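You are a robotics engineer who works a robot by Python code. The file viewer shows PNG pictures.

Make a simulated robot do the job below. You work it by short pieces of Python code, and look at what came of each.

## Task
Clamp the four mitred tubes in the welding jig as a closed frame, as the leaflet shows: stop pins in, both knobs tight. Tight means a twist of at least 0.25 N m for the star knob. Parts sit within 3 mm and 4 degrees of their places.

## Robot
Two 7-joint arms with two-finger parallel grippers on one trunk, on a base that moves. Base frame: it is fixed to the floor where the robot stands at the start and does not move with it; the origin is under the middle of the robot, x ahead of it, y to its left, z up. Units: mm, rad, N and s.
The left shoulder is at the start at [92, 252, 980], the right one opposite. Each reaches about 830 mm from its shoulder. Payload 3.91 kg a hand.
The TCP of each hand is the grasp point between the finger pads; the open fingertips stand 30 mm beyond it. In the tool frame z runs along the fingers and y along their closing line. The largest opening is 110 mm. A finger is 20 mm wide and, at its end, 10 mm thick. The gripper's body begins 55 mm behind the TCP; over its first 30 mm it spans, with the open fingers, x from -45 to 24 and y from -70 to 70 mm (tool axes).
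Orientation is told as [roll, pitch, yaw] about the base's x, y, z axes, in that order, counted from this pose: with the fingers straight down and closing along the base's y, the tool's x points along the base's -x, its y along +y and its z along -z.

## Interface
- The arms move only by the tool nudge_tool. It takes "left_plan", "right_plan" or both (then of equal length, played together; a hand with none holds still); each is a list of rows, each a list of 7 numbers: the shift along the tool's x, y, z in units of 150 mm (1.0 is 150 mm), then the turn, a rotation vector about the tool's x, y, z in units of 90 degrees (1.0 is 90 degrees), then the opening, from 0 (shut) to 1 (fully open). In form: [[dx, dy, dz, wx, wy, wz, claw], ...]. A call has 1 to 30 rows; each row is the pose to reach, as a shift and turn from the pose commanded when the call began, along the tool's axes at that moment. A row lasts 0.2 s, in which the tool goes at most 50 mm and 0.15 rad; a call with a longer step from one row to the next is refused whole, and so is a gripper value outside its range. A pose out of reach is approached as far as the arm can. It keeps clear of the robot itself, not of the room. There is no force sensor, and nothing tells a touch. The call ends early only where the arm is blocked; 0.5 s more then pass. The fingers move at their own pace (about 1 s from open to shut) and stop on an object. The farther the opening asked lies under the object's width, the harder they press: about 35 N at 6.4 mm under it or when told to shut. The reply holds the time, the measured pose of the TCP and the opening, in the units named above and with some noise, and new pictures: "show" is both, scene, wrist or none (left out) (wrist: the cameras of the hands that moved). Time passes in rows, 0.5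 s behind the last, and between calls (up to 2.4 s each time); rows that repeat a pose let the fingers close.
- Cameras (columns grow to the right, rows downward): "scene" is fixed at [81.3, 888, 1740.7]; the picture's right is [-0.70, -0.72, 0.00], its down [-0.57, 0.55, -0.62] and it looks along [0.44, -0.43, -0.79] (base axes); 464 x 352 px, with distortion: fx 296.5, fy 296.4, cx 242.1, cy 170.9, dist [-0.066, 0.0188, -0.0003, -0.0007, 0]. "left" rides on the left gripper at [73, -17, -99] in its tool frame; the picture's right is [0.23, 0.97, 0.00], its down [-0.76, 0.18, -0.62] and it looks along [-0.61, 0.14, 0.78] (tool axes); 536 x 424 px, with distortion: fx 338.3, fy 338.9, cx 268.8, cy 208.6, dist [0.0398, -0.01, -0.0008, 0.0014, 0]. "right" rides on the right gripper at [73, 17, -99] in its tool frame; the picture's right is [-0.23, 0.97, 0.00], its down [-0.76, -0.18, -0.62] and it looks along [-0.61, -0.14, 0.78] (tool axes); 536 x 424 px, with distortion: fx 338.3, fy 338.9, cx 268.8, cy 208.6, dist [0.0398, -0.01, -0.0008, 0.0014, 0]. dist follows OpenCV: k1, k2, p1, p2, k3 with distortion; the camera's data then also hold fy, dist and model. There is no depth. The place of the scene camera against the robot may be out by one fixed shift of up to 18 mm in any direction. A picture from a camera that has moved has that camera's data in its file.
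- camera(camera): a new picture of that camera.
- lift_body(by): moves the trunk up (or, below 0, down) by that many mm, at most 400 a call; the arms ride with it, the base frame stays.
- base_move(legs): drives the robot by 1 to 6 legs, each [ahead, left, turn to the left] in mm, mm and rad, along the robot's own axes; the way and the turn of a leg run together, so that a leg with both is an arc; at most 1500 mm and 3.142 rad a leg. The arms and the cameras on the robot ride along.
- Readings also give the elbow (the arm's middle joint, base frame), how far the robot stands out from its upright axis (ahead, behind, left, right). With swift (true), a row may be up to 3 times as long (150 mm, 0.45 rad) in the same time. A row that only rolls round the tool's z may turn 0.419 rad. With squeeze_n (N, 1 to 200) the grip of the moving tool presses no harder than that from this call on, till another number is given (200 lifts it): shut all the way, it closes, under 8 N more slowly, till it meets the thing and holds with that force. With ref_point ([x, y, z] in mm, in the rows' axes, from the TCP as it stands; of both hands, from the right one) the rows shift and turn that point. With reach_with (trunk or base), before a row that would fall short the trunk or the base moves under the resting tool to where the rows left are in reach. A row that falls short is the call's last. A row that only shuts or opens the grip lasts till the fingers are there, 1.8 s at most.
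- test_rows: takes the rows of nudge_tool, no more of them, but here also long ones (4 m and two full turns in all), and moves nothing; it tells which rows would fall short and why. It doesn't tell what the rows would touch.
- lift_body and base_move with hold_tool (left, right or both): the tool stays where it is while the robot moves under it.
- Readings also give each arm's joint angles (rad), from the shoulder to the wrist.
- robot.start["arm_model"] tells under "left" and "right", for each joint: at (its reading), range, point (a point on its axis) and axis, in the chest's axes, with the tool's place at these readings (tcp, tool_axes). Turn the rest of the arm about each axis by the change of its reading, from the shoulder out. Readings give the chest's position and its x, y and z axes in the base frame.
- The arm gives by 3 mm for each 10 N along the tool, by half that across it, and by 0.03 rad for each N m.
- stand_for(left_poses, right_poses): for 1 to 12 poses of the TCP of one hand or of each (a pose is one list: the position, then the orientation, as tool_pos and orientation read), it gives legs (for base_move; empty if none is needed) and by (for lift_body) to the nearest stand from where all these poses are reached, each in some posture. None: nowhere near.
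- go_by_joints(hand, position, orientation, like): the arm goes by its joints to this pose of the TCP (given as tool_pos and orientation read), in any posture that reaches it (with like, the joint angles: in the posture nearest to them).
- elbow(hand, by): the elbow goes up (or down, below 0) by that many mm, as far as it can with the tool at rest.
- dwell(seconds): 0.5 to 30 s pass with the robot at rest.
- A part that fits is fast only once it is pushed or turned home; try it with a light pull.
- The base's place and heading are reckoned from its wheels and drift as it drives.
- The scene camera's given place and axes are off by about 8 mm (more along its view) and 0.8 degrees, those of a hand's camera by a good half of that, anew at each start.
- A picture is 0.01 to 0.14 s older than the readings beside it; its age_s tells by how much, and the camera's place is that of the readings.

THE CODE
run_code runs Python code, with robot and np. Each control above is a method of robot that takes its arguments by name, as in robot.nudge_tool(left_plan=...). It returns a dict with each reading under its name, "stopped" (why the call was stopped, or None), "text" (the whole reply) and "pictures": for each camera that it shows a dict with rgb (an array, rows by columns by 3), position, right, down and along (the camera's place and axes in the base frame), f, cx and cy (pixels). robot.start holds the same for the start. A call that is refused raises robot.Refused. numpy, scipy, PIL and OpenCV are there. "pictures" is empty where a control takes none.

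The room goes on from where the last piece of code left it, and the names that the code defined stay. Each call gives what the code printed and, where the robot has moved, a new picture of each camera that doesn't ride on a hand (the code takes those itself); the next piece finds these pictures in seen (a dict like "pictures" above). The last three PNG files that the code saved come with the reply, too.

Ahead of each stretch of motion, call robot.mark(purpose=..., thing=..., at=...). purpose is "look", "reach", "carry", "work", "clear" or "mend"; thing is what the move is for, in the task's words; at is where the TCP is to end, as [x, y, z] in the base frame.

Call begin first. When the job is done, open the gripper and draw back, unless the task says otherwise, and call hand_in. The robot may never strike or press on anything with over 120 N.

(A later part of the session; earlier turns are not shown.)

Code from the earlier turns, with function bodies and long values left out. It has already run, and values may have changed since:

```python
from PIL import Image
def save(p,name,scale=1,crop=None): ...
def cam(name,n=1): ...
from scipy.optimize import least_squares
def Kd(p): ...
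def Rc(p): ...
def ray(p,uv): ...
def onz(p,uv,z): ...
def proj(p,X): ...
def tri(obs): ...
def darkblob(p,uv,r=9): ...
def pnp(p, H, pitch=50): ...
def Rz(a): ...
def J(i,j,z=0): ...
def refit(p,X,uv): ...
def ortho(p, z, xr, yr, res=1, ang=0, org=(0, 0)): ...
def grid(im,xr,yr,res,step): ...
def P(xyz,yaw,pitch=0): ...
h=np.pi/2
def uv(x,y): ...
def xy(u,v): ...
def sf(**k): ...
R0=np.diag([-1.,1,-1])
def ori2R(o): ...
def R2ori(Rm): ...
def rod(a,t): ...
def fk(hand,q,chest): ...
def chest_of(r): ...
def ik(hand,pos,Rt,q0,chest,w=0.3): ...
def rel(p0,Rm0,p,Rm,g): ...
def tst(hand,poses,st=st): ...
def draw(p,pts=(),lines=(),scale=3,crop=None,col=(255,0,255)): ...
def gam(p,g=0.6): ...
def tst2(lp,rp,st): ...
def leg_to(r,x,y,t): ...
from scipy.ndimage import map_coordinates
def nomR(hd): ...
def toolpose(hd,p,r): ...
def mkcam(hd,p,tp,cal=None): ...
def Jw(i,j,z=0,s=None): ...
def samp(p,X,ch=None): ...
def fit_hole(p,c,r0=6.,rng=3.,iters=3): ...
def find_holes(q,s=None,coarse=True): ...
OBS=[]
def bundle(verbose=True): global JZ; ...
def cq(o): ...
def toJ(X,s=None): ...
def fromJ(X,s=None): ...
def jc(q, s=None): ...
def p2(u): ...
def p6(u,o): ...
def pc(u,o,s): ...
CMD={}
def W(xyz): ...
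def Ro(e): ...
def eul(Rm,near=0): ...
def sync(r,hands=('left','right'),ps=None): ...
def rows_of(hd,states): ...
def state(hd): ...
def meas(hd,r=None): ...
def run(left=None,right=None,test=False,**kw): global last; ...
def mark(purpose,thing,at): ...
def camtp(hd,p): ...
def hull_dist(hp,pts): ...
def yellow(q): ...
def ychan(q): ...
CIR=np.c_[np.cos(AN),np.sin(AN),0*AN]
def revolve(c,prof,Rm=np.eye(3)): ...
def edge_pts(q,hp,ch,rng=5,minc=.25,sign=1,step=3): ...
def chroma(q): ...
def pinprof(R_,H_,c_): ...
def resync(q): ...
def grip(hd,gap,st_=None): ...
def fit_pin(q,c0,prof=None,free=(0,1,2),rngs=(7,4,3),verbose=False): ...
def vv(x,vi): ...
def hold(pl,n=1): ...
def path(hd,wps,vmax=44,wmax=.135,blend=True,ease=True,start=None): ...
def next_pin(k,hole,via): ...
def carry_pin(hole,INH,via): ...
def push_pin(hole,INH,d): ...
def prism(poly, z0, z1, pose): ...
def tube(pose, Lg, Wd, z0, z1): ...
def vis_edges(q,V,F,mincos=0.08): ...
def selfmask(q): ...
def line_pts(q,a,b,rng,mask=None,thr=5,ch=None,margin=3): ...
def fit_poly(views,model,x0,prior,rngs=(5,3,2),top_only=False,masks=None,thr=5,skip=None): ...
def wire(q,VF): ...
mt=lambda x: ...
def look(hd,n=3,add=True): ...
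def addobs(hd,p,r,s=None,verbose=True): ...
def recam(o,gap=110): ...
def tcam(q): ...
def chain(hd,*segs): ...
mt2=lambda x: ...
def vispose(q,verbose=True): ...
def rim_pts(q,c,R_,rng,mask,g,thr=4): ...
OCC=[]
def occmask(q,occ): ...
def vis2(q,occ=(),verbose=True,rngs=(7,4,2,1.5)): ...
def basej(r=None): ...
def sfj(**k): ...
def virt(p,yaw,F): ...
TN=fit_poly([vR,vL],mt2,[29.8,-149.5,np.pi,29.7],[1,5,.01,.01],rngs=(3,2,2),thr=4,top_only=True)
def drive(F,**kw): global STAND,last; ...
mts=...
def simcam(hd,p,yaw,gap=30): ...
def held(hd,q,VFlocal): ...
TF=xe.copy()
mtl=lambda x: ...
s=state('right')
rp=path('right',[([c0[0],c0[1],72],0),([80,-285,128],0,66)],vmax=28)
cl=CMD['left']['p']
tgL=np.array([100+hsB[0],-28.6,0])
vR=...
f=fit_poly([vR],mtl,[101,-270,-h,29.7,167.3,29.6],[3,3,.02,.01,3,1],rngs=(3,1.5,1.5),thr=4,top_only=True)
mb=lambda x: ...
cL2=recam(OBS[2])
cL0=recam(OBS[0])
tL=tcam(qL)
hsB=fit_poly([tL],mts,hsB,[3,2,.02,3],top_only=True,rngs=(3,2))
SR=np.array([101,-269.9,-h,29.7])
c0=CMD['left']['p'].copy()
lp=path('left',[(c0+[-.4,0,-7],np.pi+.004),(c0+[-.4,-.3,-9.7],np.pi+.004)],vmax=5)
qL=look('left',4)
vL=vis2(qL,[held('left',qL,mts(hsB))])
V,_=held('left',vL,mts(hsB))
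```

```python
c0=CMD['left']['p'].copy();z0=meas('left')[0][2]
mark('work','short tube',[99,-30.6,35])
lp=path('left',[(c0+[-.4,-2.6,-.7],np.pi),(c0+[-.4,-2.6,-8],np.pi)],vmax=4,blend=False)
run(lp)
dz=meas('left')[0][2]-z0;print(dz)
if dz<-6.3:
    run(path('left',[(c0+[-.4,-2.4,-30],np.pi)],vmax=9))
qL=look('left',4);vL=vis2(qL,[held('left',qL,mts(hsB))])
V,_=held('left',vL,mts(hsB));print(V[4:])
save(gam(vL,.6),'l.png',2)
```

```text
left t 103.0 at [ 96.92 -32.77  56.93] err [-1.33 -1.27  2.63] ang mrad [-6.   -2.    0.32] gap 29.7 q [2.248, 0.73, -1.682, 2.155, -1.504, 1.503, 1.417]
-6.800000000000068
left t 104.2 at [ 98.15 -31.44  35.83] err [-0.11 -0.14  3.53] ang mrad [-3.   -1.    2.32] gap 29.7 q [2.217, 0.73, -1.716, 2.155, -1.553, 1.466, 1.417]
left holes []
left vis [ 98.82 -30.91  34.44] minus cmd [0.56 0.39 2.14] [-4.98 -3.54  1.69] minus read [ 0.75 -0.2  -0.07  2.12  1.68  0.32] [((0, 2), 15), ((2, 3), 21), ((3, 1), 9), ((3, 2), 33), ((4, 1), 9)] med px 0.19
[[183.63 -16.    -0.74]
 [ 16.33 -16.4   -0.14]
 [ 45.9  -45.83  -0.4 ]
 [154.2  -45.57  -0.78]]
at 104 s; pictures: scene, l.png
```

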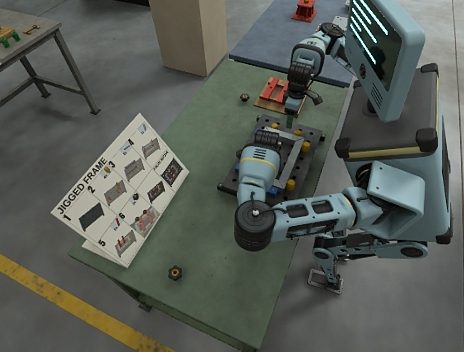

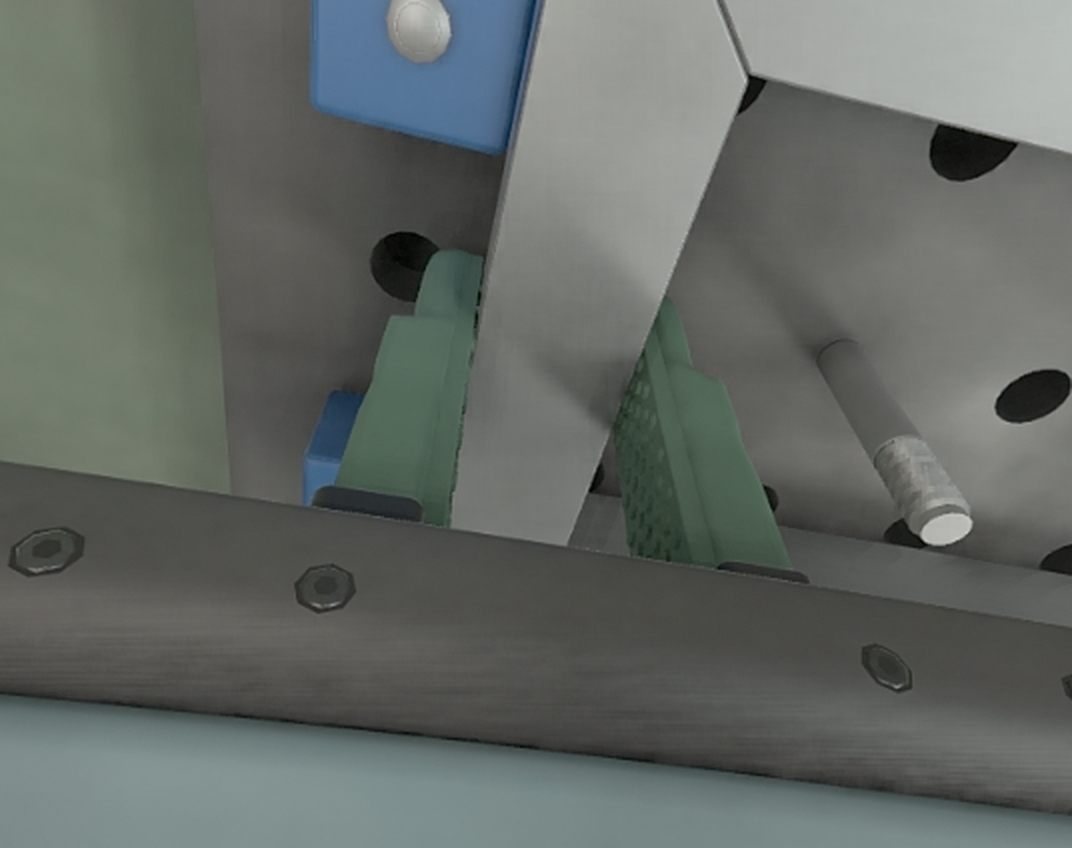

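```python
SL=np.array([100,-31,h,29.7]);OCC.append(mts(SL))
print([(i,o['hand'],o['stand'],toJ(o['tp'][0],o['stand']).round().tolist()) for i,o in enumerate(OBS)])
cR0=recam(OBS[1]);cR2=recam(OBS[3]);cL2=recam(OBS[2])
i3=[i for i,o in enumerate(OBS) if o['hand']=='right' and o['stand']==3][0];cR3=recam(OBS[i3],30)
i4=[i for i,o in enumerate(OBS) if o['hand']=='right' and o['stand']==1 and abs(toJ(o['tp'][0],1)[1]+410)<5][0];cR4=recam(OBS[i4],44)
def bar(pose,Lg,Wd,z0,z1): return prism([(Lg/2,-Wd/2),(Lg/2,Wd/2),(-Lg/2,Wd/2),(-Lg/2,-Wd/2)],z0,z1,pose)
mbar=lambda x:bar(x[:3],x[3],x[4],x[6]-x[5],x[6])
vs=[cR0,cR2,cR3,cR4]
b1=fit_poly(vs,mbar,[195,-581,h,160,28,14,-3.5],[3,3,.03,8,5,5,3],rngs=(7,4,2,2),thr=6)
b2=fit_poly(vs,mbar,[265,-581,h,*b1[3:]],[3,3,.03,8,5,5,3],rngs=(4,2,2),thr=6)
Image.fromarray(draw(gam(cR3,.8),lines=wire(cR3,mbar(b1))+wire(cR3,mbar(b2))+[CIR*5.5+[b[0],b[1],b[6]] for b in(b1,b2)],scale=5,crop=(0,60,220,300))).save('r.png')
save(gam(cR4,.6),'r1.png',12,(45,240,115,300))
save(gam(vL,.6),'l.png',8,(390,150,510,290))
```

```text
[(0, 'left', 0, [-83.0, -172.0, 260.0]), (1, 'right', 0, [-172.0, -492.0, 314.0]), (2, 'left', 1, [59.0, 28.0, 258.0]), (3, 'right', 1, [102.0, -301.0, 314.0]), (4, 'right', 1, [4.0, -52.0, 73.0]), (5, 'right', 1, [1.0, -50.0, 62.0]), (6, 'right', 1, [2.0, -49.0, 40.0]), (7, 'right', 1, [2.0, -252.0, 61.0]), (8, 'right', 1, [2.0, -250.0, 38.0]), (9, 'right', 1, [52.0, -300.0, 64.0]), (10, 'right', 1, [51.0, -300.0, 39.0]), (11, 'right', 1, [149.0, -302.0, 63.0]), (12, 'right', 1, [151.0, -300.0, 38.0]), (13, 'right', 1, [62.0, -410.0, 140.0]), (14, 'left', 1, [196.0, 198.0, 106.0]), (15, 'left', 1, [37.0, -151.0, 40.0]), (16, 'right', 1, [62.0, -411.0, 139.0]), (17, 'right', 1, [63.0, -411.0, 139.0]), (18, 'right', 1, [62.0, -411.0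, 139.0]), (19, 'left', 1, [28.0, -155.0, 74.0]), (20, 'left', 2, [405.0, -157.0, 134.0]), (21, 'right', 3, [140.0, -404.0, 138.0]), (22, 'left', 3, [167.0, -152.0, 116.0]), (23, 'left', 3, [164.0, -149.0, 42.0]), (24, 'right', 3, [141.0, -404.0, 137.0]), (25, 'right', 3, [140.0, -403.0, 137.0]), (26, 'right', 3, [101.0, -272.0, 76.0]), (27, 'right', 3, [99.0, -268.0, 68.0]), (28, 'right', 3, [99.0, -269.0, 63.0]), (29, 'right', 3, [98.0, -270.0, 38.0]), (30, 'right', 3, [79.0, -286.0, 127.0]), (31, 'left', 3, [99.0, -28.0, 72.0]), (32, 'left', 3, [98.0, -28.0, 63.0])]
fit [195.241, -582.129, 1.57, 165.86, 28.099, 13.462, -2.422] med|r| 0.11 n 427 edges [((0, 3), 37), ((1, 2), 38), ((2, 3), 4), ((4, 5), 3), ((5, 6), 37), ((0, 3), 44), ((1, 2), 44), ((2, 3), 8), ((4, 5), 7), ((5, 6), 15), ((0, 3), 35), ((1, 2), 32), ((4, 5), 11), ((5, 6), 35), ((0, 3), 24), ((1, 2), 25), ((5, 6), 28)]
fit [265.665, -580.507, 1.569, 169.999, 28.199, 13.515, -2.731] med|r| 0.15 n 407 edges [((0, 1), 4), ((0, 3), 21), ((1, 2), 34), ((5, 6), 36), ((0, 1), 6), ((0, 3), 7), ((1, 2), 26), ((2, 3), 7), ((4, 5), 6), ((5, 6), 28), ((0, 1), 9), ((0, 3), 37), ((0, 4), 4), ((1, 2), 39), ((4, 5), 9), ((5, 6), 42), ((0, 1), 8), ((0, 3), 22), ((0, 4), 4), ((1, 2), 23), ((1, 5), 4), ((4, 5), 6), ((5, 6), 25)]
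at 104 s; pictures: r.png, r1.png, l.png
```

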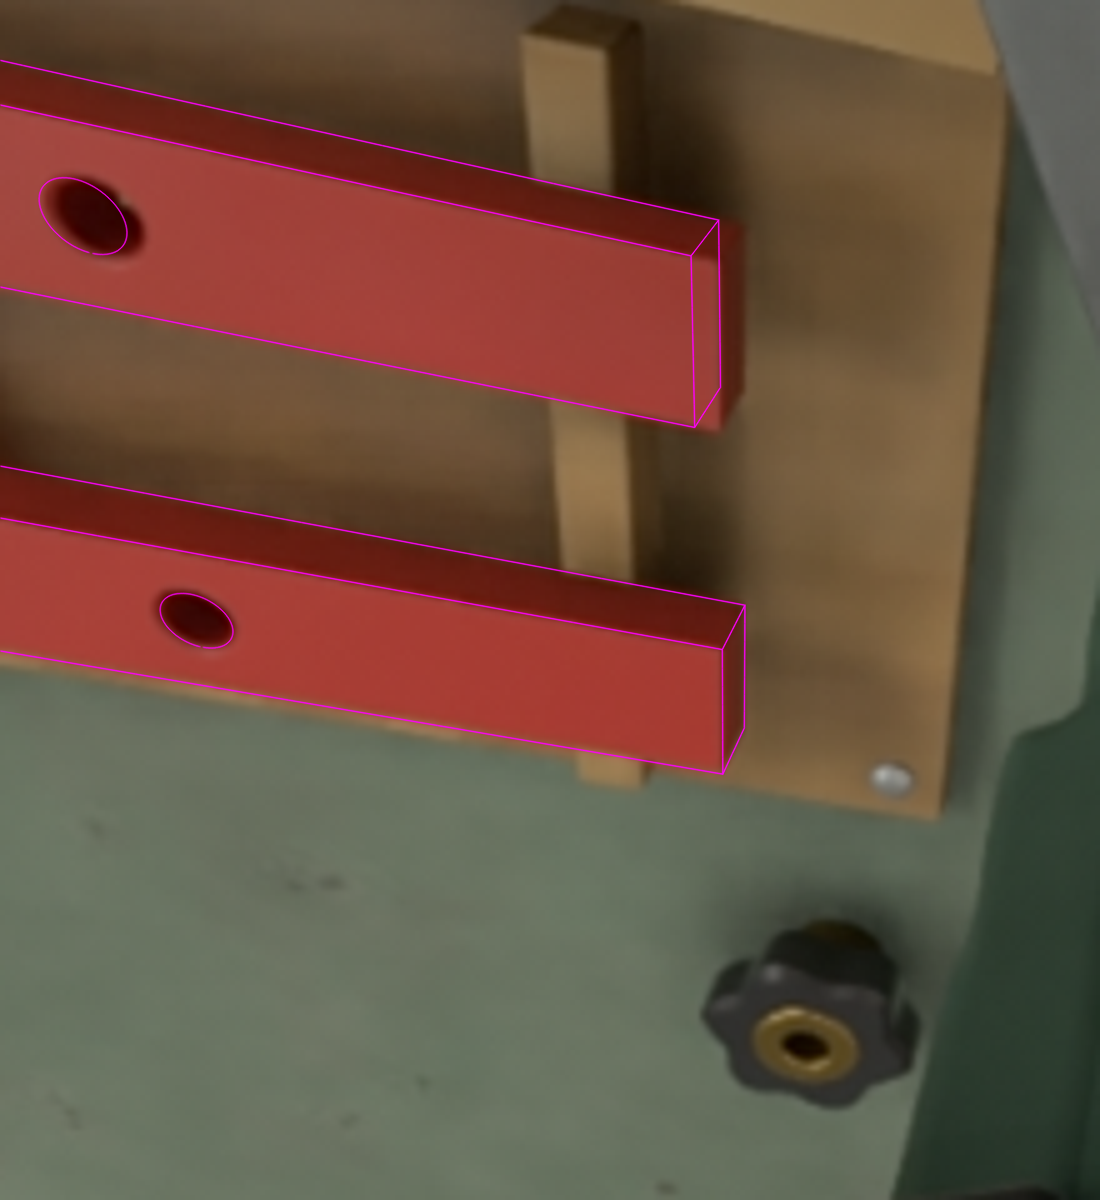

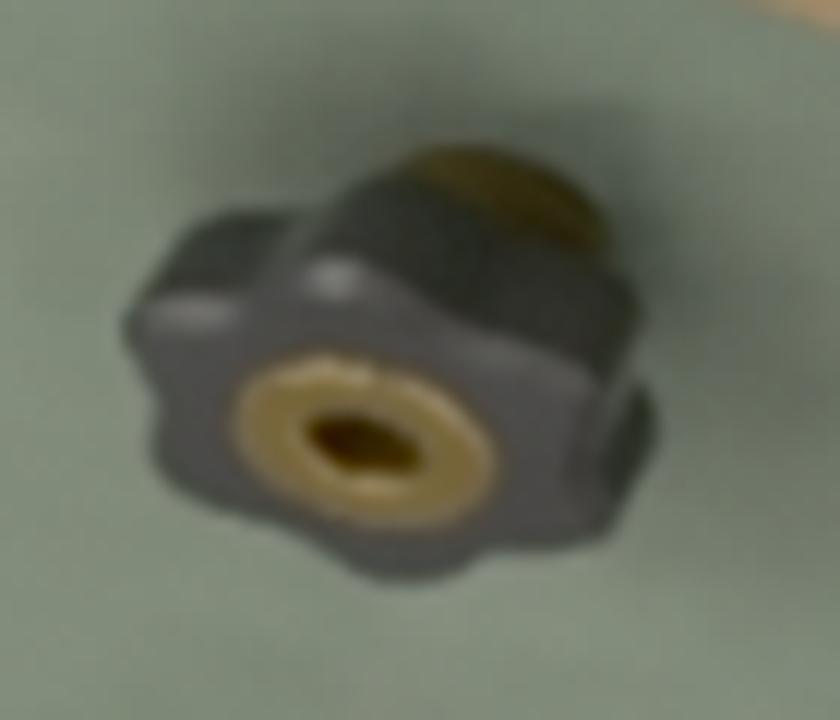

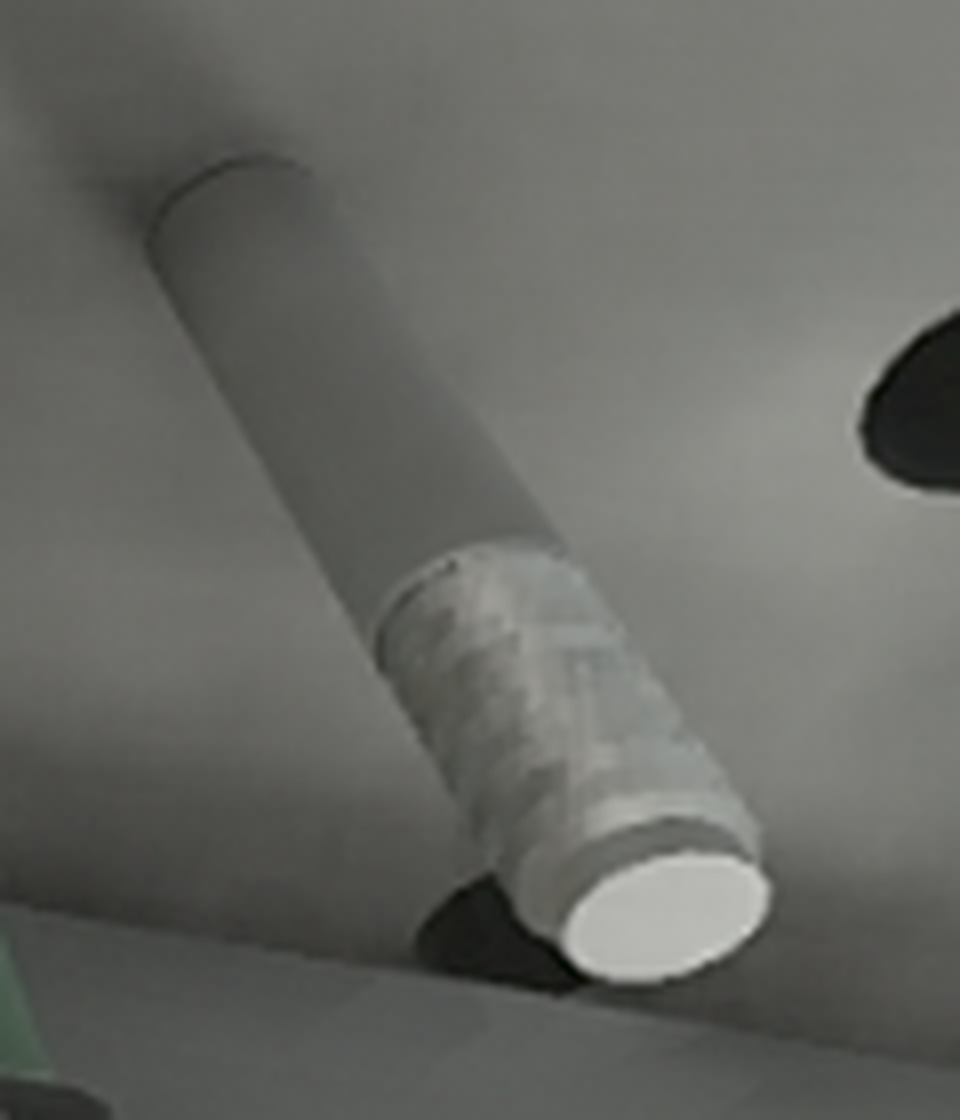

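```python
b1=np.array([195.2,-580.5,h,170,28.1,13.6,-2.5]);b2=np.array([265.6,-580.5,h,170,28.1,13.6,-2.5])
ims=[]
for q,c in((cL2,(230.7,384.6)),(cR2,(362,-481.4)),(cR3,(362,-481.4)),(cR4,(362,-481.4))):
    xr=(c[0]-35,c[0]+35);yr=(c[1]-35,c[1]+35)
    ims.append(grid(ortho(gam(q,.6),-13,xr,yr,.2),xr,yr,.2,10))
Image.fromarray(np.hstack(ims)).save('k.png')
print(tri([(cR3,pc((805,1045),(0,60),5)),(cR4,pc((365,443),(45,240),12)),(cR2,p2((408,454)))]))
```

```text
(array([ 360.87, -480.91,  -11.02]), [array([ 0.1, -0. ]), array([ 0., -0.]), array([-0.,  0.])])
at 104 s; pictures: k.png
```

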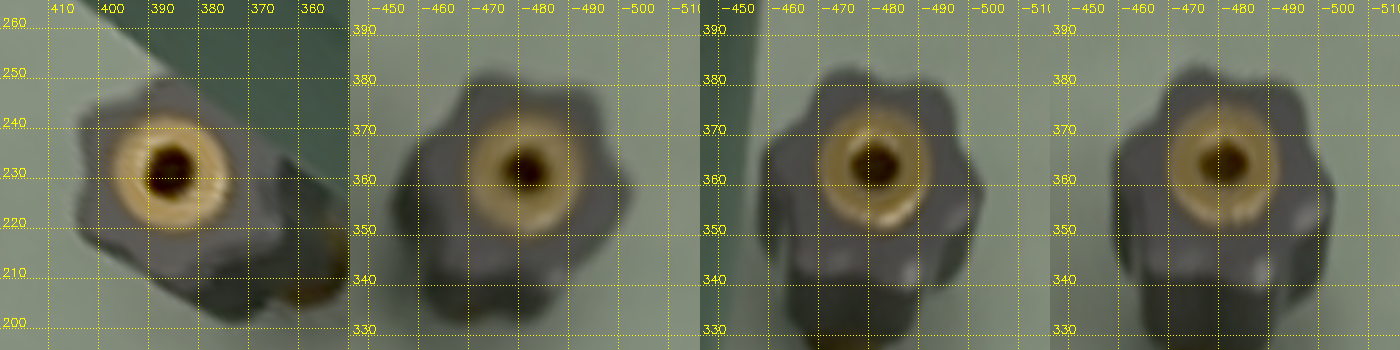

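```python
c0=CMD['left']['p'].copy()
s=state('left');s[2]+=1
lp=grip('left',50,s)
lp+=path('left',[([c0[0],c0[1],72],np.pi),([108,-15,125],np.pi,66)],start=lp[-1],vmax=28)
rp=path('right',[([170,-530,105],-1.3),([195.2,-580.5,70],-h),([195.2,-580.5,46],-h)],vmax=36)
rp=[np.r_[s_[:6],66/110] for s_ in rp]
if run(lp,rp,test=True):
    mark('reach','clamp bar',[195.2,-580.5,46]);run(lp,rp)
    qL=look('left',4);qR=look('right',4,False);vL=vis2(qL)
    SLf=fit_poly([vL],mts,SL,[3,3,.02,.01],rngs=(2,1.5),thr=4,top_only=True)
    b1f=fit_poly([qR],mbar,b1,[3,3,.03,.01,.01,.01,2],rngs=(6,3,2),thr=6,top_only=True)
    print(qR['tj'][0])
    save(gam(vL,.6),'l.png',2)
    Image.fromarray(draw(gam(qR,.8),lines=wire(qR,mbar(b1f))+[CIR*6+[b1f[0],b1f[1],b1f[6]]],scale=2)).save('r.png')
```

```text
16 rows: every row is in reach
left t 107.9 at [107.91 -16.38 125.43] err [-0.09 -1.38  0.43] ang mrad [2.   1.   2.32] gap 65.2 q [2.368, 0.766, -1.62, 2.107, -1.351, 1.587, 1.337]
right t 107.9 at [ 194.5  -580.85   46.63] err [-0.7  -0.35  0.63] ang mrad [-2.   -2.   -2.48] gap 66.1 q [2.189, 1.136, -1.676, 1.731, -1.548, 1.529, -0.976]
left holes [(0, 0), (0, 2), (3, 2)]
left vis [108.48 -16.73 124.29] minus cmd [ 0.48 -1.73 -0.71] [-1.77  1.38  0.54] minus read [ 0.29 -0.23 -0.46  1.99  0.01 -0.65] [((0, 0), 40), ((0, 2), 40), ((1, 1), 8), ((1, 2), 12), ((2, 3), 21), ((3, 1), 14), ((3, 2), 40), ((3, 3), 21), ((4, 1), 26), ((5, 1), 13)] med px 0.11
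fit [100.057, -30.771, 1.572, 29.7] med|r| 0.09 n 138 edges [((0, 1), 51), ((0, 3), 9), ((1, 2), 18), ((2, 3), 60)]
fit [193.543, -582.708, 1.57, 170.0, 28.1, 13.6, -3.264] med|r| 0.11 n 122 edges [((0, 3), 51), ((1, 2), 54), ((2, 3), 17)]
[ 194.91 -580.63   46.29]
at 108 s; pictures: scene, l.png, r.png
```

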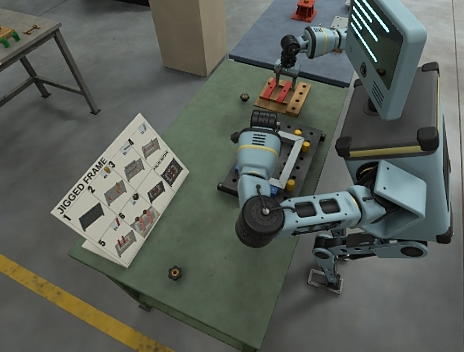

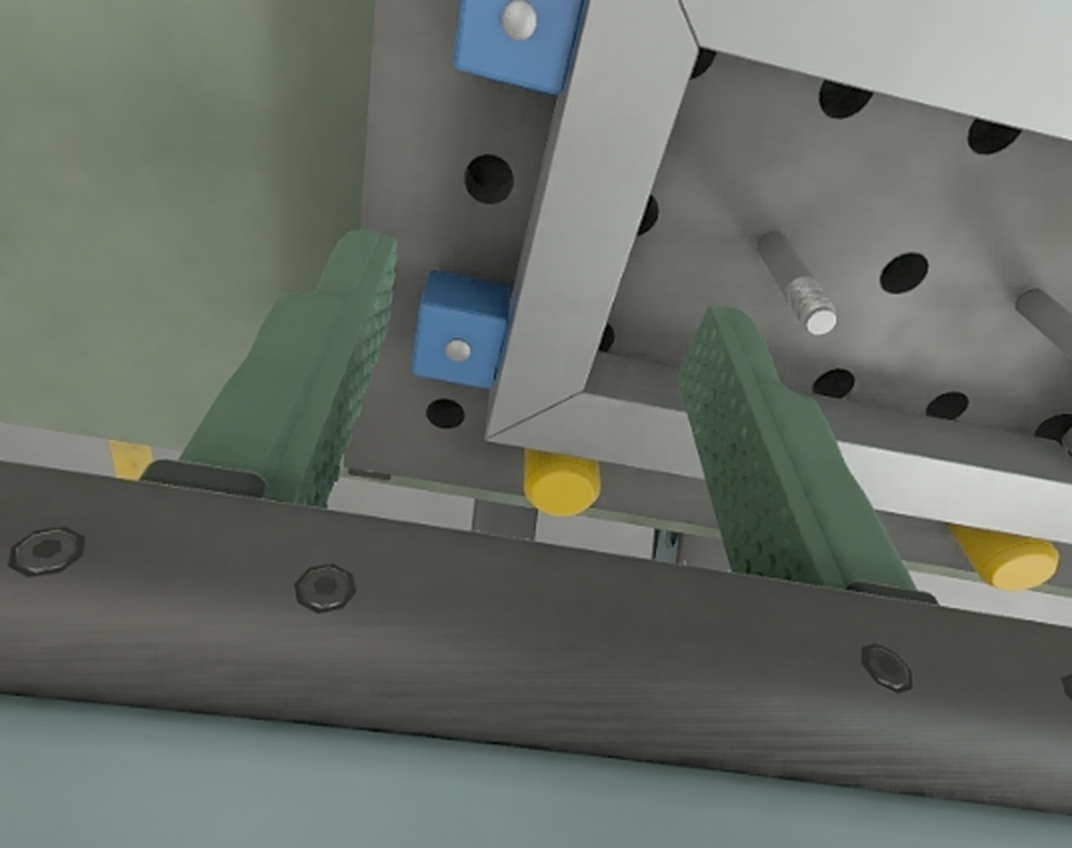

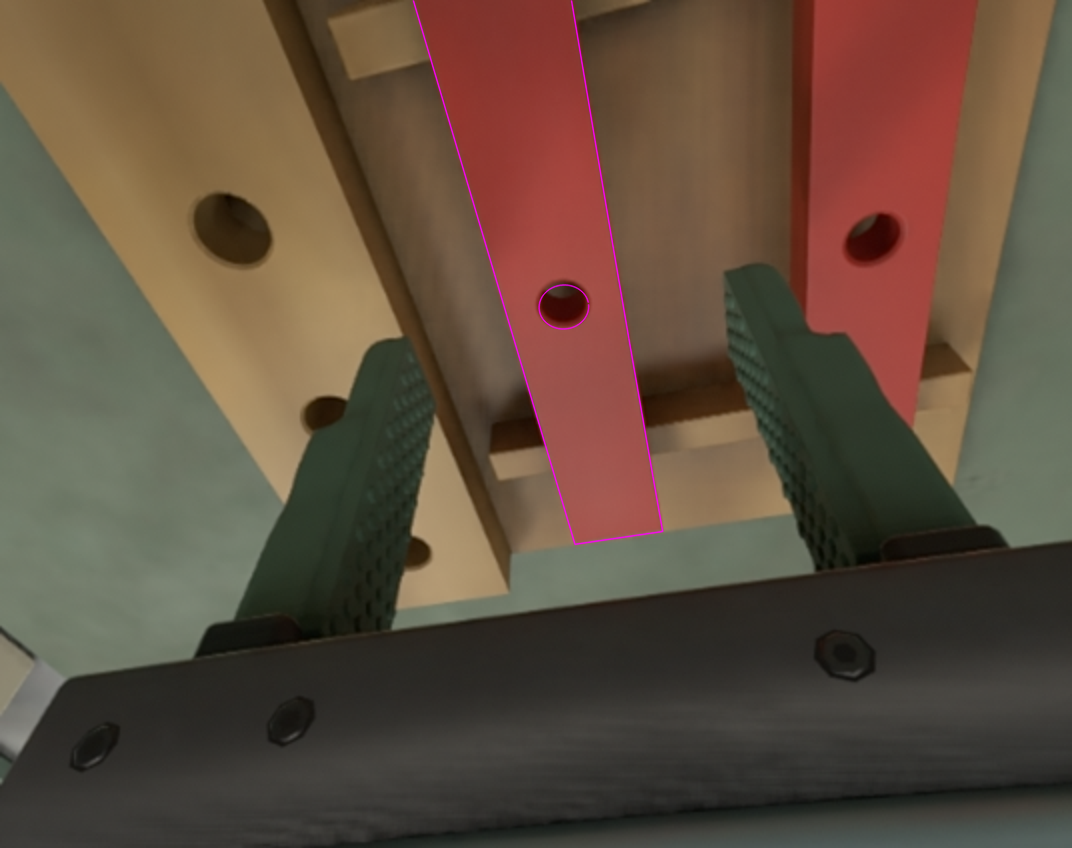

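```python
def fit_ring(q,c0,R_,ch=None,free=(0,1),rngs=(6,3,2),thr=6,sign=1,mask=None,verbose=True,freeR=True):
    c=np.array([*c0,R_],float);g=q['f32'][...,0] if ch is None else ch;m=selfmask(q) if mask is None else mask;free=list(free)+([3] if freeR else [])
    ang=np.linspace(0,2*np.pi,60,endpoint=False);D=np.c_[np.cos(ang),np.sin(ang),0*ang]
    for rng in rngs:
        U=proj(q,c[:3]+D*c[3]);T=np.roll(U,-1,0)-np.roll(U,1,0);N=np.c_[T[:,1],-T[:,0]];N/=np.linalg.norm(N,axis=1)[:,None]
        N*=np.sign(((U-U.mean(0))*N).sum(1))[:,None];ds=np.arange(-rng-1,rng+1.01,.25);out=[]
        for d,u,n in zip(D,U,N):
            uu=u+ds[:,None]*n
            if uu.min()<1 or uu[:,0].max()>534 or uu[:,1].max()>422 or m[np.round(uu[:,1]).astype(int),np.round(uu[:,0]).astype(int)].any():continue
            v=sign*map_coordinates(g,[uu[:,1],uu[:,0]],order=1);gr=v[4:]-v[:-4];k=gr.argmax()
            if gr[k]<thr or k<2 or k>len(gr)-3:continue
            lo,hi=max(k-5,0),min(k+6,len(gr));w=np.clip(gr[lo:hi]-.5*gr[k],0,None);out.append(np.r_[d,u+n*(w@ds[2:-2][lo:hi])/w.sum(),n])
        O=np.array(out)
        def full(x): y=c.copy();y[free]=x;return y
        s=least_squares(lambda x:((proj(q,full(x)[:3]+O[:,:3]*full(x)[3])-O[:,3:5])*O[:,5:]).sum(1)/.3,c[free],loss='cauchy');c=full(s.x)
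    if verbose:print('ring',c,'med',(np.median(np.abs(s.fun))*.3).round(2),len(O))
    return c
def grab_bar(xy_,q):
    off=q['tj'][0]-CMD['right']['p']
    mark('reach','clamp bar',[xy_[0],xy_[1],6])
    s=state('right');s[2]-=3;s[6]=49/110
    rp=[s]+path('right',[([xy_[0]-off[0],xy_[1]-off[1],6],-h)],vmax=14,start=s)
    run(right=rp)
    if abs(meas('right')[0][2]-6)>3: return None
    run(right=grip('right',18))
    q=look('right',4,False);t=tcam(q);print(q['tj'][0])
    hb=fit_poly([t],mbar,[0,0,0,170,28.1,13.6,-3-q['tj'][0][2]],[.01,2,.02,.01,.01,.01,1.5],top_only=True)
    c=fit_ring(t,[0,hb[1],hb[6]],6.5);hb[0]=c[0]
    Image.fromarray(draw(gam(t,.8),lines=[CIR*c[3]+c[:3]]+wire(t,mbar(hb)),scale=6,crop=(200,110,380,270))).save('r.png')
    return hb,c
c=fit_ring(qR,[b1f[0],b1f[1],b1f[6]],6.5);c2b=fit_ring(qR,[264,-582,b1f[6]],6.5)
hb,c=grab_bar(c[:2],qR)
```

```text
ring [ 193.7  -581.2    -3.26    5.71] med 0.07 51
ring [ 264.07 -581.37   -3.26    5.69] med 0.07 58
right t 109.7 at [ 195.74 -579.75    4.63] err [ 1.75  1.31 -1.37] ang mrad [-2.   -2.   -2.48] gap 49.0 q [2.108, 1.131, -1.695, 1.723, -1.593, 1.445, -0.974]
right t 110.4 at [ 195.35 -579.91    4.83] err [ 1.36  1.16 -1.17] ang mrad [-1.   -2.    0.52] gap 27.9 q [2.108, 1.131, -1.695, 1.724, -1.593, 1.445, -0.974]
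[ 194.94 -580.25    5.07]
fit [-0.0, -0.397, -0.0, 170.0, 28.1, 13.6, -8.377] med|r| 0.12 n 44 edges [((0, 3), 29), ((1, 2), 15)]
ring [ 1.13 -0.39 -8.38  6.43] med 0.13 58
at 110 s; pictures: scene, r.png
```

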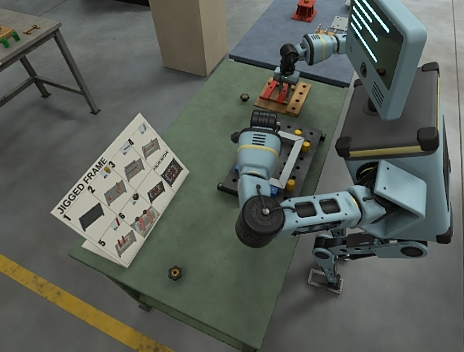

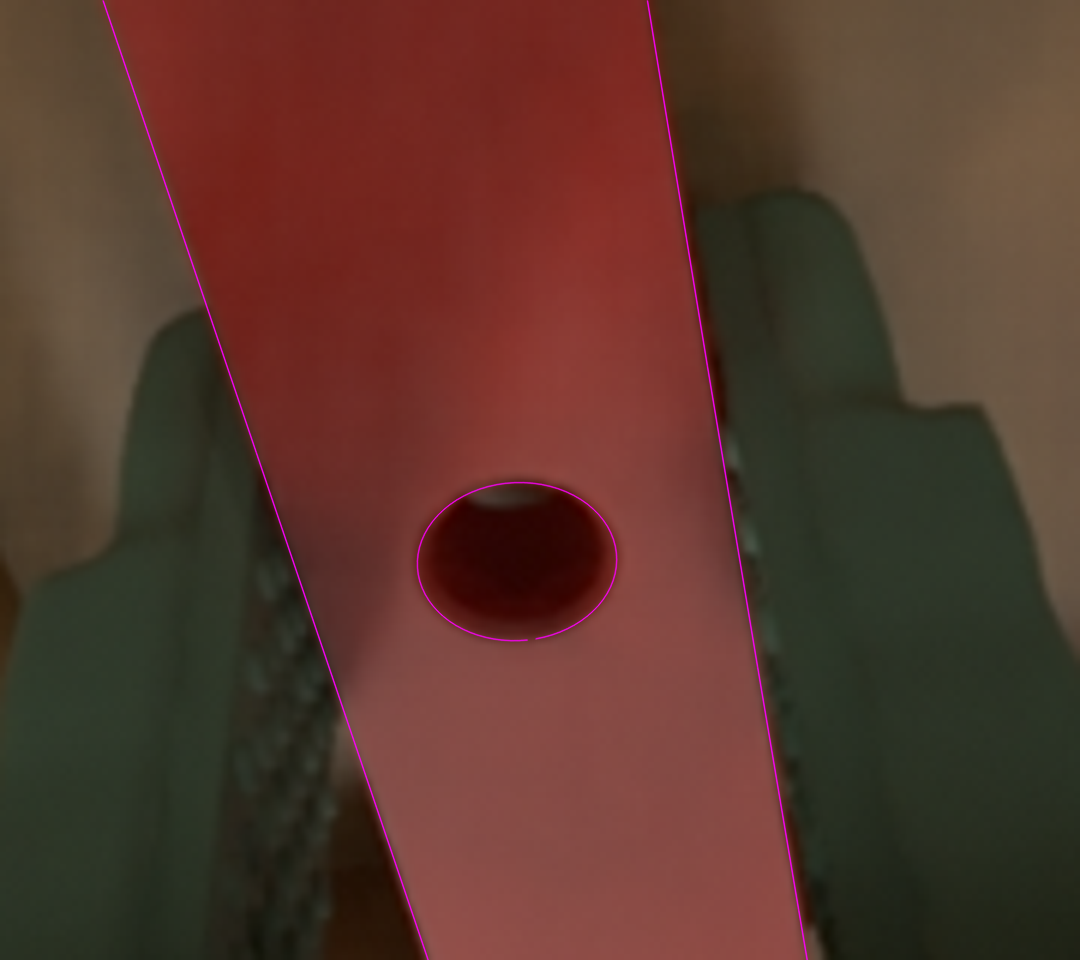

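```python
def carry_bar(hb,ys,lp=None):
    cr=CMD['right']['p'];tg=np.array([100-hb[0],ys+.3,0]);zb=hb[6]-13.8
    rp=chain('right',([(cr+[0,0,30],None),([170,-470,100],-1.1),([110,ys-70,108],-.12),(tg+[0,0,95],0)],{}),([(tg+[0,0,54.5-zb],0)],dict(vmax=12)))
    if not run(lp,rp,test=True): return
    mark('carry','clamp bar',tg+[0,0,30-zb]);run(lp,rp)
    return check_bar(hb,ys)
def check_bar(hb,ys):
    q=look('right',4);v=vis2(q,[held('right',q,mbar(hb))])
    d=v['tj'][0]+v['tj'][1]@R0@[hb[0],-.3,hb[6]-13.8]-[100,ys,0];print('hole-stud',d,'yaw',v['e'][2]+hb[2])
    save(gam(v,.7),'r.png',2)
    return d,v['e'][2]+hb[2]
lp=path('left',[([215,350,110],np.pi+.02),([230.2,383.8,70],np.pi+.02),([230.2,383.8,50],np.pi+.02,72)])
d,yw=carry_bar(hb,-100,lp)
qL=look('left',4,False);save(gam(qL,.6),'l.png',2)
```

```text
22 rows: every row is in reach
left t 115.3 at [229.61 383.63  50.93] err [-0.59 -0.17  0.93] ang mrad [0.   3.   0.32] gap 72.2 q [2.171, 1.131, -1.656, 1.133, -1.534, 1.546, 0.019]
right t 115.3 at [  99.48 -100.3    75.63] err [ 0.61 -0.6  -1.05] ang mrad [ 3.    3.   -4.27] gap 27.9 q [2.208, 0.003, -1.59, 1.632, -1.477, 1.545, -1.508]
right holes [(3, 2)]
right vis [ 99.15 -99.8   75.23] minus cmd [ 0.28 -0.1  -1.45] [ 1.64  4.06 -3.49] minus read [ 0.13  0.38  0.51 -0.53 -0.1   0.37] [((0, 2), 19), ((0, 4), 19), ((1, 1), 9), ((1, 2), 23), ((3, 1), 19), ((3, 2), 40), ((4, 1), 19), ((4, 3), 25), ((5, 2), 26), ((5, 3), 11), ((7, 4), 19)] med px 0.12
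hole-stud [ 0.19 -0.06 53.05] yaw -0.0037323983477423692
at 115 s; pictures: scene, r.png, l.png
```

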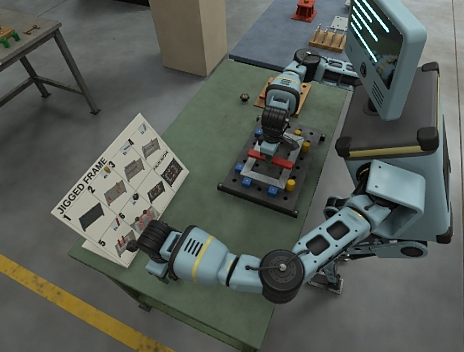

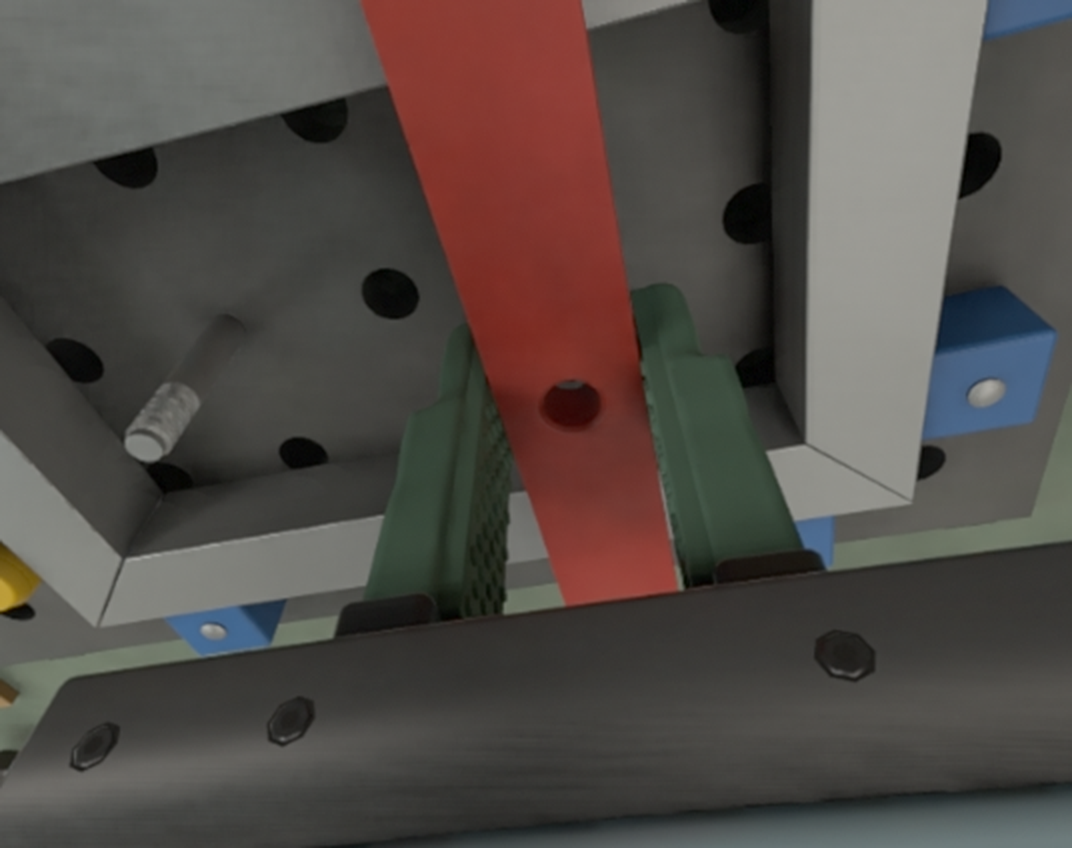

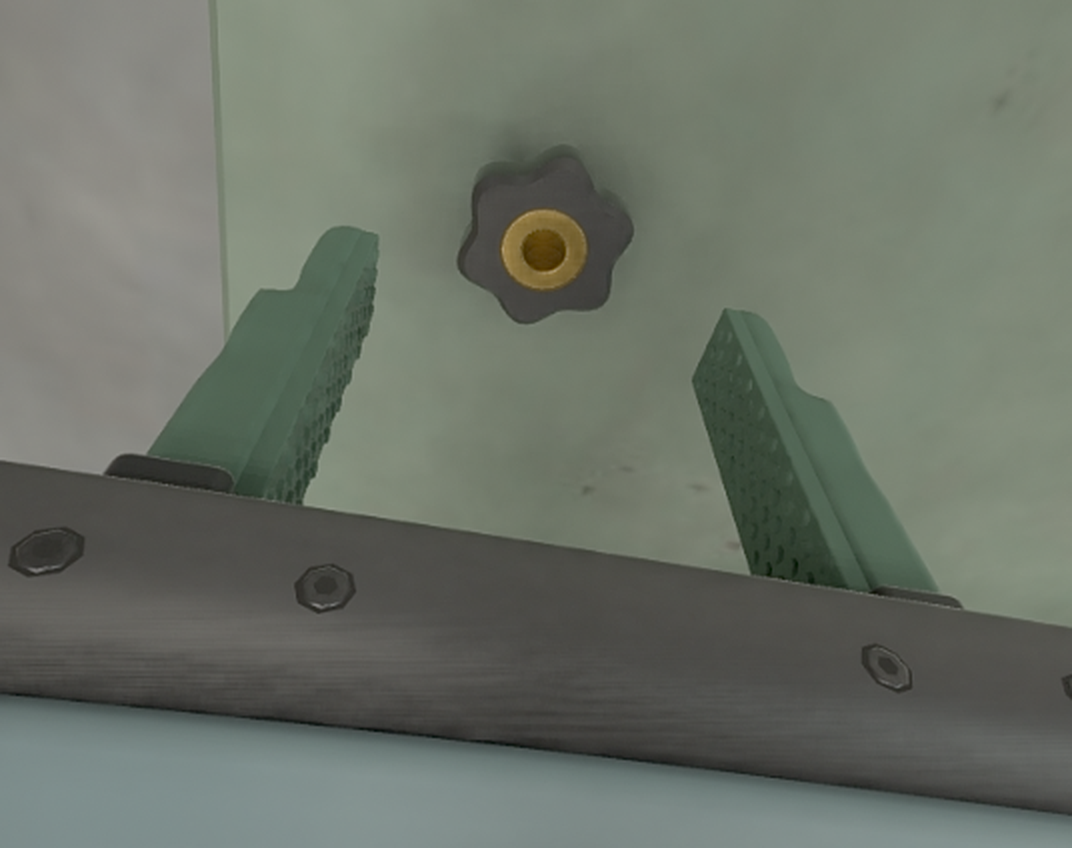

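```python
qK=qL
def set_bar(hb,ys,d,yw):
    c0=CMD['right']['p']-[d[0]*.8,d[1]*.8,0];y0=CMD['right']['e'][2]-yw;z0=meas('right')[0][2]
    mark('work','clamp bar',c0-[0,0,d[2]-30])
    run(right=path('right',[(c0-[0,0,2],y0),(c0-[0,0,d[2]-43],y0)],vmax=6))
    dz=meas('right')[0][2]-z0;print(dz)
    if dz>-(d[2]-43)+2.5: return False
    run(right=path('right',[(c0-[0,0,d[2]-28.3],y0)],vmax=8))
    d2,y2=check_bar(hb,ys)
    return abs(d2[2]-30)<1.5
ok=set_bar(hb,-100,d,yw);print(ok)
```

```text
right t 116.5 at [  99.08 -100.46   66.43] err [ 0.37 -0.81 -0.2 ] ang mrad [1.   5.   0.99] gap 27.9 q [2.194, 0.003, -1.602, 1.634, -1.491, 1.532, -1.517]
-9.200000000000045
right t 118.0 at [  99.56 -100.12   51.63] err [ 0.84 -0.47 -0.3 ] ang mrad [1.   1.   1.99] gap 27.9 q [2.171, 0.002, -1.623, 1.637, -1.517, 1.513, -1.513]
right holes [(3, 2)]
right vis [  99.12 -100.03   51.54] minus cmd [ 0.41 -0.38 -0.39] [0.32 2.07 1.09] minus read [-0.04  0.67  0.1  -0.6  -0.24 -0.7 ] [((0, 2), 15), ((0, 4), 15), ((1, 1), 9), ((1, 2), 24), ((3, 1), 18), ((3, 2), 40), ((4, 1), 18), ((4, 3), 26), ((5, 2), 22), ((5, 3), 8)] med px 0.14
hole-stud [ 0.21 -0.31 29.36] yaw 0.0045830368742239
True
at 118 s; pictures: scene, r.png
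```

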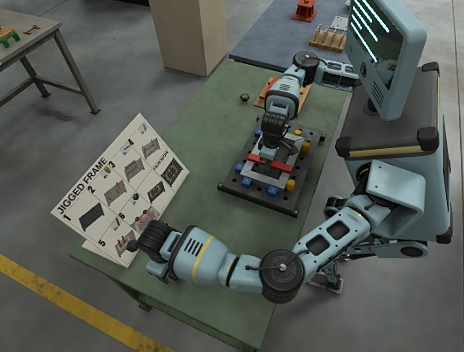

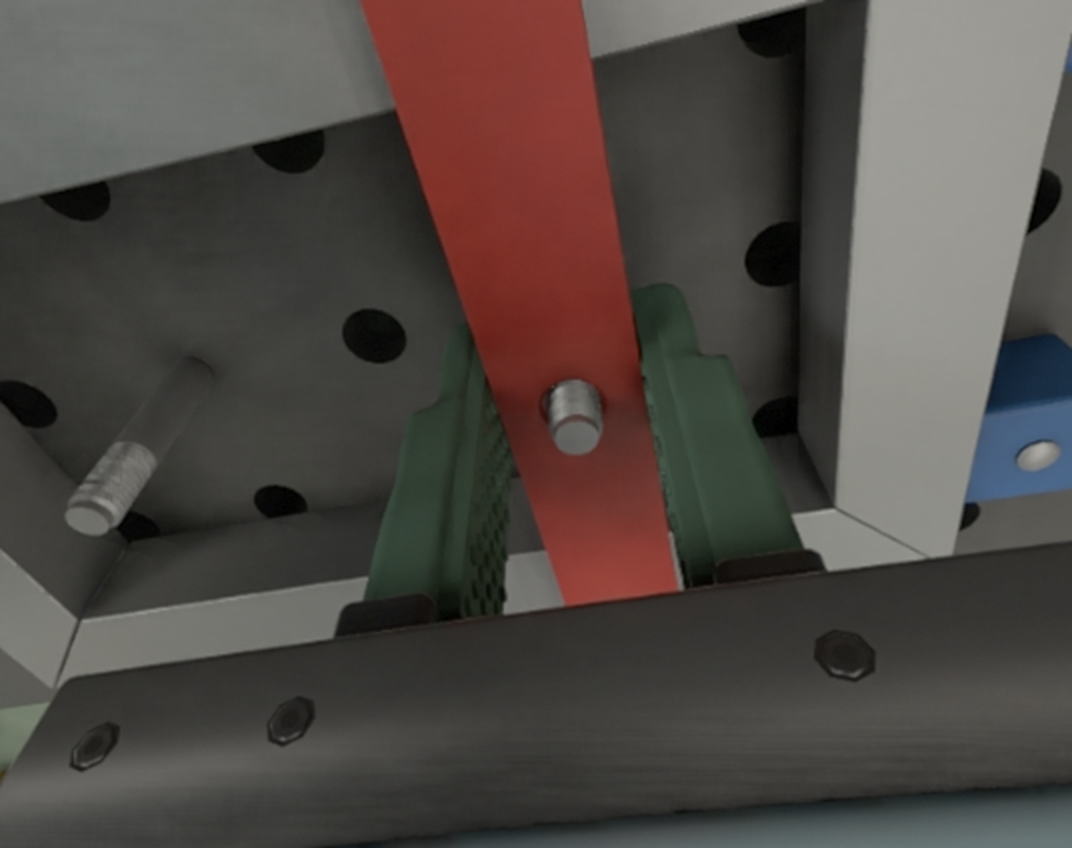

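```python
B1=bar([100.2,-100.2,0],170,28.1,30,43.8);OCC.append(B1)
c0=CMD['right']['p'].copy()
s=state('right');s[2]-=.5
rp=grip('right',49,s)
rp+=path('right',[([c0[0],c0[1],88],0)],start=rp[-1],vmax=22,ease=False)
rp+=path('right',[([125,-190,112],-.25),([245,-530,100],-1.4),([264.1,-581.3,70],-h),([264.1,-581.3,44],-h)],start=rp[-1])
if run(right=rp,test=True):
    mark('reach','clamp bar',[264.1,-581.3,44]);run(right=rp)
    qR=look('right',4,False);print(qR['tj'][0])
    b2f=fit_poly([qR],mbar,[264,-582,*b2[2:]],[3,3,.03,.01,.01,.01,2],rngs=(6,3,2),thr=6,top_only=True)
    c=fit_ring(qR,[b2f[0],b2f[1],b2f[6]],6.)
    if np.abs(c[:2]-[264,-581]).max()<4: hb,c=grab_bar(c[:2],qR)
```

```text
19 rows: every row is in reach
right t 122.4 at [ 263.5  -583.49   43.13] err [-0.6  -2.19 -0.87] ang mrad [-2.   -4.    0.52] gap 49.0 q [2.162, 0.948, -1.66, 1.41, -1.539, 1.527, -1.11]
[ 263.7  -582.94   42.85]
fit [264.253, -583.305, 1.571, 170.0, 28.1, 13.6, -3.621] med|r| 0.1 n 122 edges [((0, 3), 51), ((1, 2), 53), ((2, 3), 18)]
ring [ 264.33 -582.     -3.62    5.75] med 0.09 53
right t 124.0 at [ 264.19 -581.4     7.33] err [-0.54 -1.04  1.33] ang mrad [-4.   -4.    0.52] gap 49.0 q [2.096, 0.937, -1.67, 1.393, -1.566, 1.459, -1.114]
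right t 124.8 at [ 264.   -581.32    7.33] err [-0.73 -0.96  1.33] ang mrad [-4.   -4.    0.52] gap 27.8 q [2.096, 0.937, -1.67, 1.393, -1.566, 1.459, -1.114]
[ 263.89 -581.6     7.17]
fit [0.0, -0.315, 0.0, 170.0, 28.1, 13.6, -9.238] med|r| 0.1 n 44 edges [((0, 3), 30), ((1, 2), 14)]
ring [ 0.25 -0.41 -9.24  6.4 ] med 0.1 56
at 125 s; pictures: scene, r.png
```

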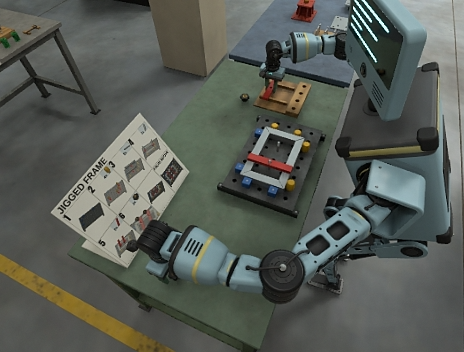

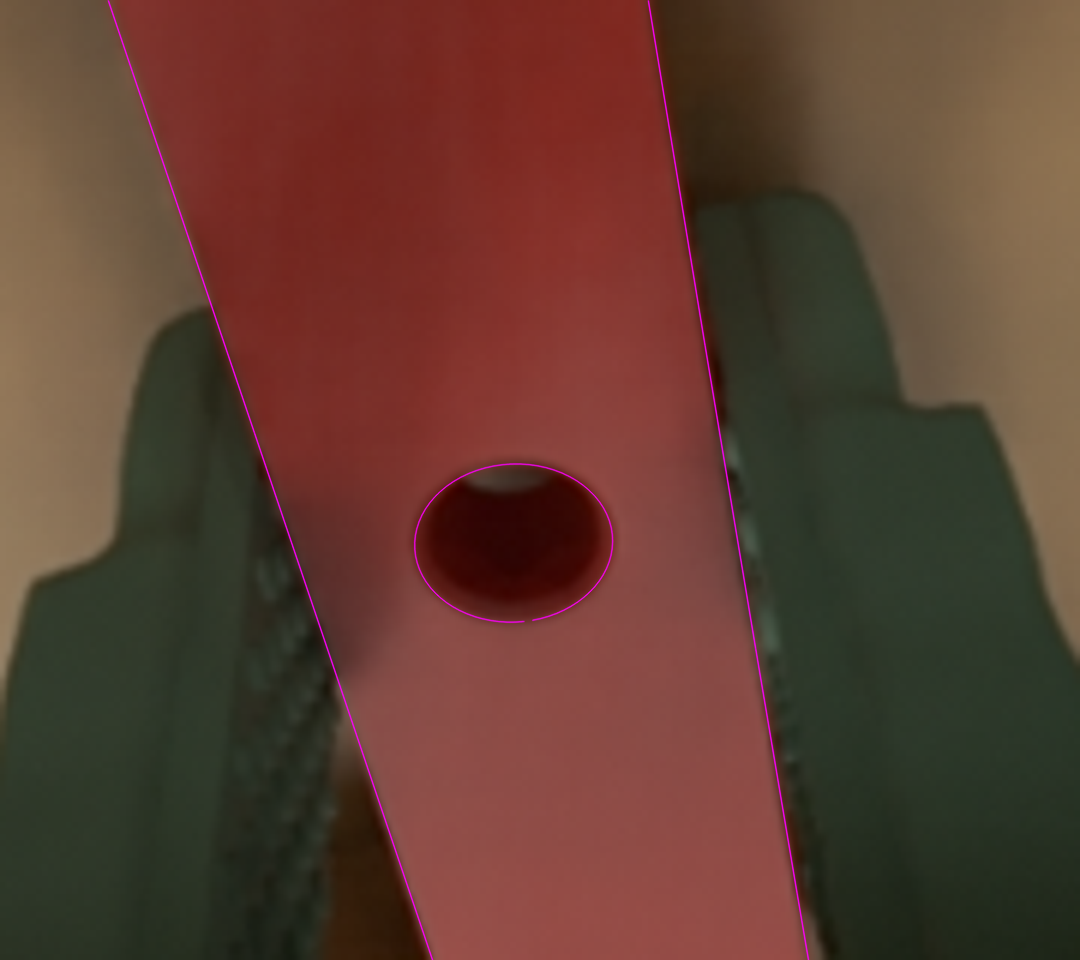

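```python
d,yw=carry_bar(hb,-200)
if np.abs(d[:2]).max()<3.5 and d[2]>51.5:
    ok=set_bar(hb,-200,d,yw);print(ok)
```

```text
21 rows: every row is in reach
right t 129.3 at [  99.48 -200.28   75.83] err [-0.27 -0.58 -1.71] ang mrad [-2.    1.    3.73] gap 27.8 q [2.217, 0.298, -1.588, 1.911, -1.475, 1.553, -1.532]
right holes [(3, 2), (7, 2), (7, 3), (7, 4)]
right vis [  99.01 -199.75   77.  ] minus cmd [-0.74 -0.05 -0.54] [-2.53  1.88  3.86] minus read [-0.45  0.46  0.84  0.49 -0.11  0.65] [((3, 1), 16), ((3, 2), 40), ((3, 3), 9), ((5, 2), 26), ((7, 2), 40), ((7, 3), 40), ((7, 4), 37)] med px 0.1
hole-stud [-0.78 -0.11 53.96] yaw 0.004320712794602216
right t 130.6 at [ 101.8  -201.72   64.93] err [ 1.43 -2.1  -1.65] ang mrad [-4.    1.   -2.95] gap 27.8 q [2.211, 0.298, -1.613, 1.906, -1.489, 1.531, -1.529]
-10.899999999999977
right t 131.8 at [ 101.14 -200.45   52.43] err [ 0.78 -0.84  0.55] ang mrad [-1.    0.    0.05] gap 27.8 q [2.192, 0.298, -1.628, 1.909, -1.517, 1.515, -1.524]
right holes [(3, 2), (7, 3)]
right vis [ 100.98 -199.35   52.44] minus cmd [0.62 0.26 0.57] [-1.23 -0.29 -1.47] minus read [-0.    0.66  0.35  1.17 -1.18  0.41] [((3, 1), 16), ((3, 2), 40), ((3, 3), 11), ((5, 2), 26), ((7, 2), 28), ((7, 3), 40), ((7, 4), 22)] med px 0.11
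hole-stud [ 1.24  0.32 29.4 ] yaw -0.005333157816357126
True
at 132 s; pictures: scene, r.png
```

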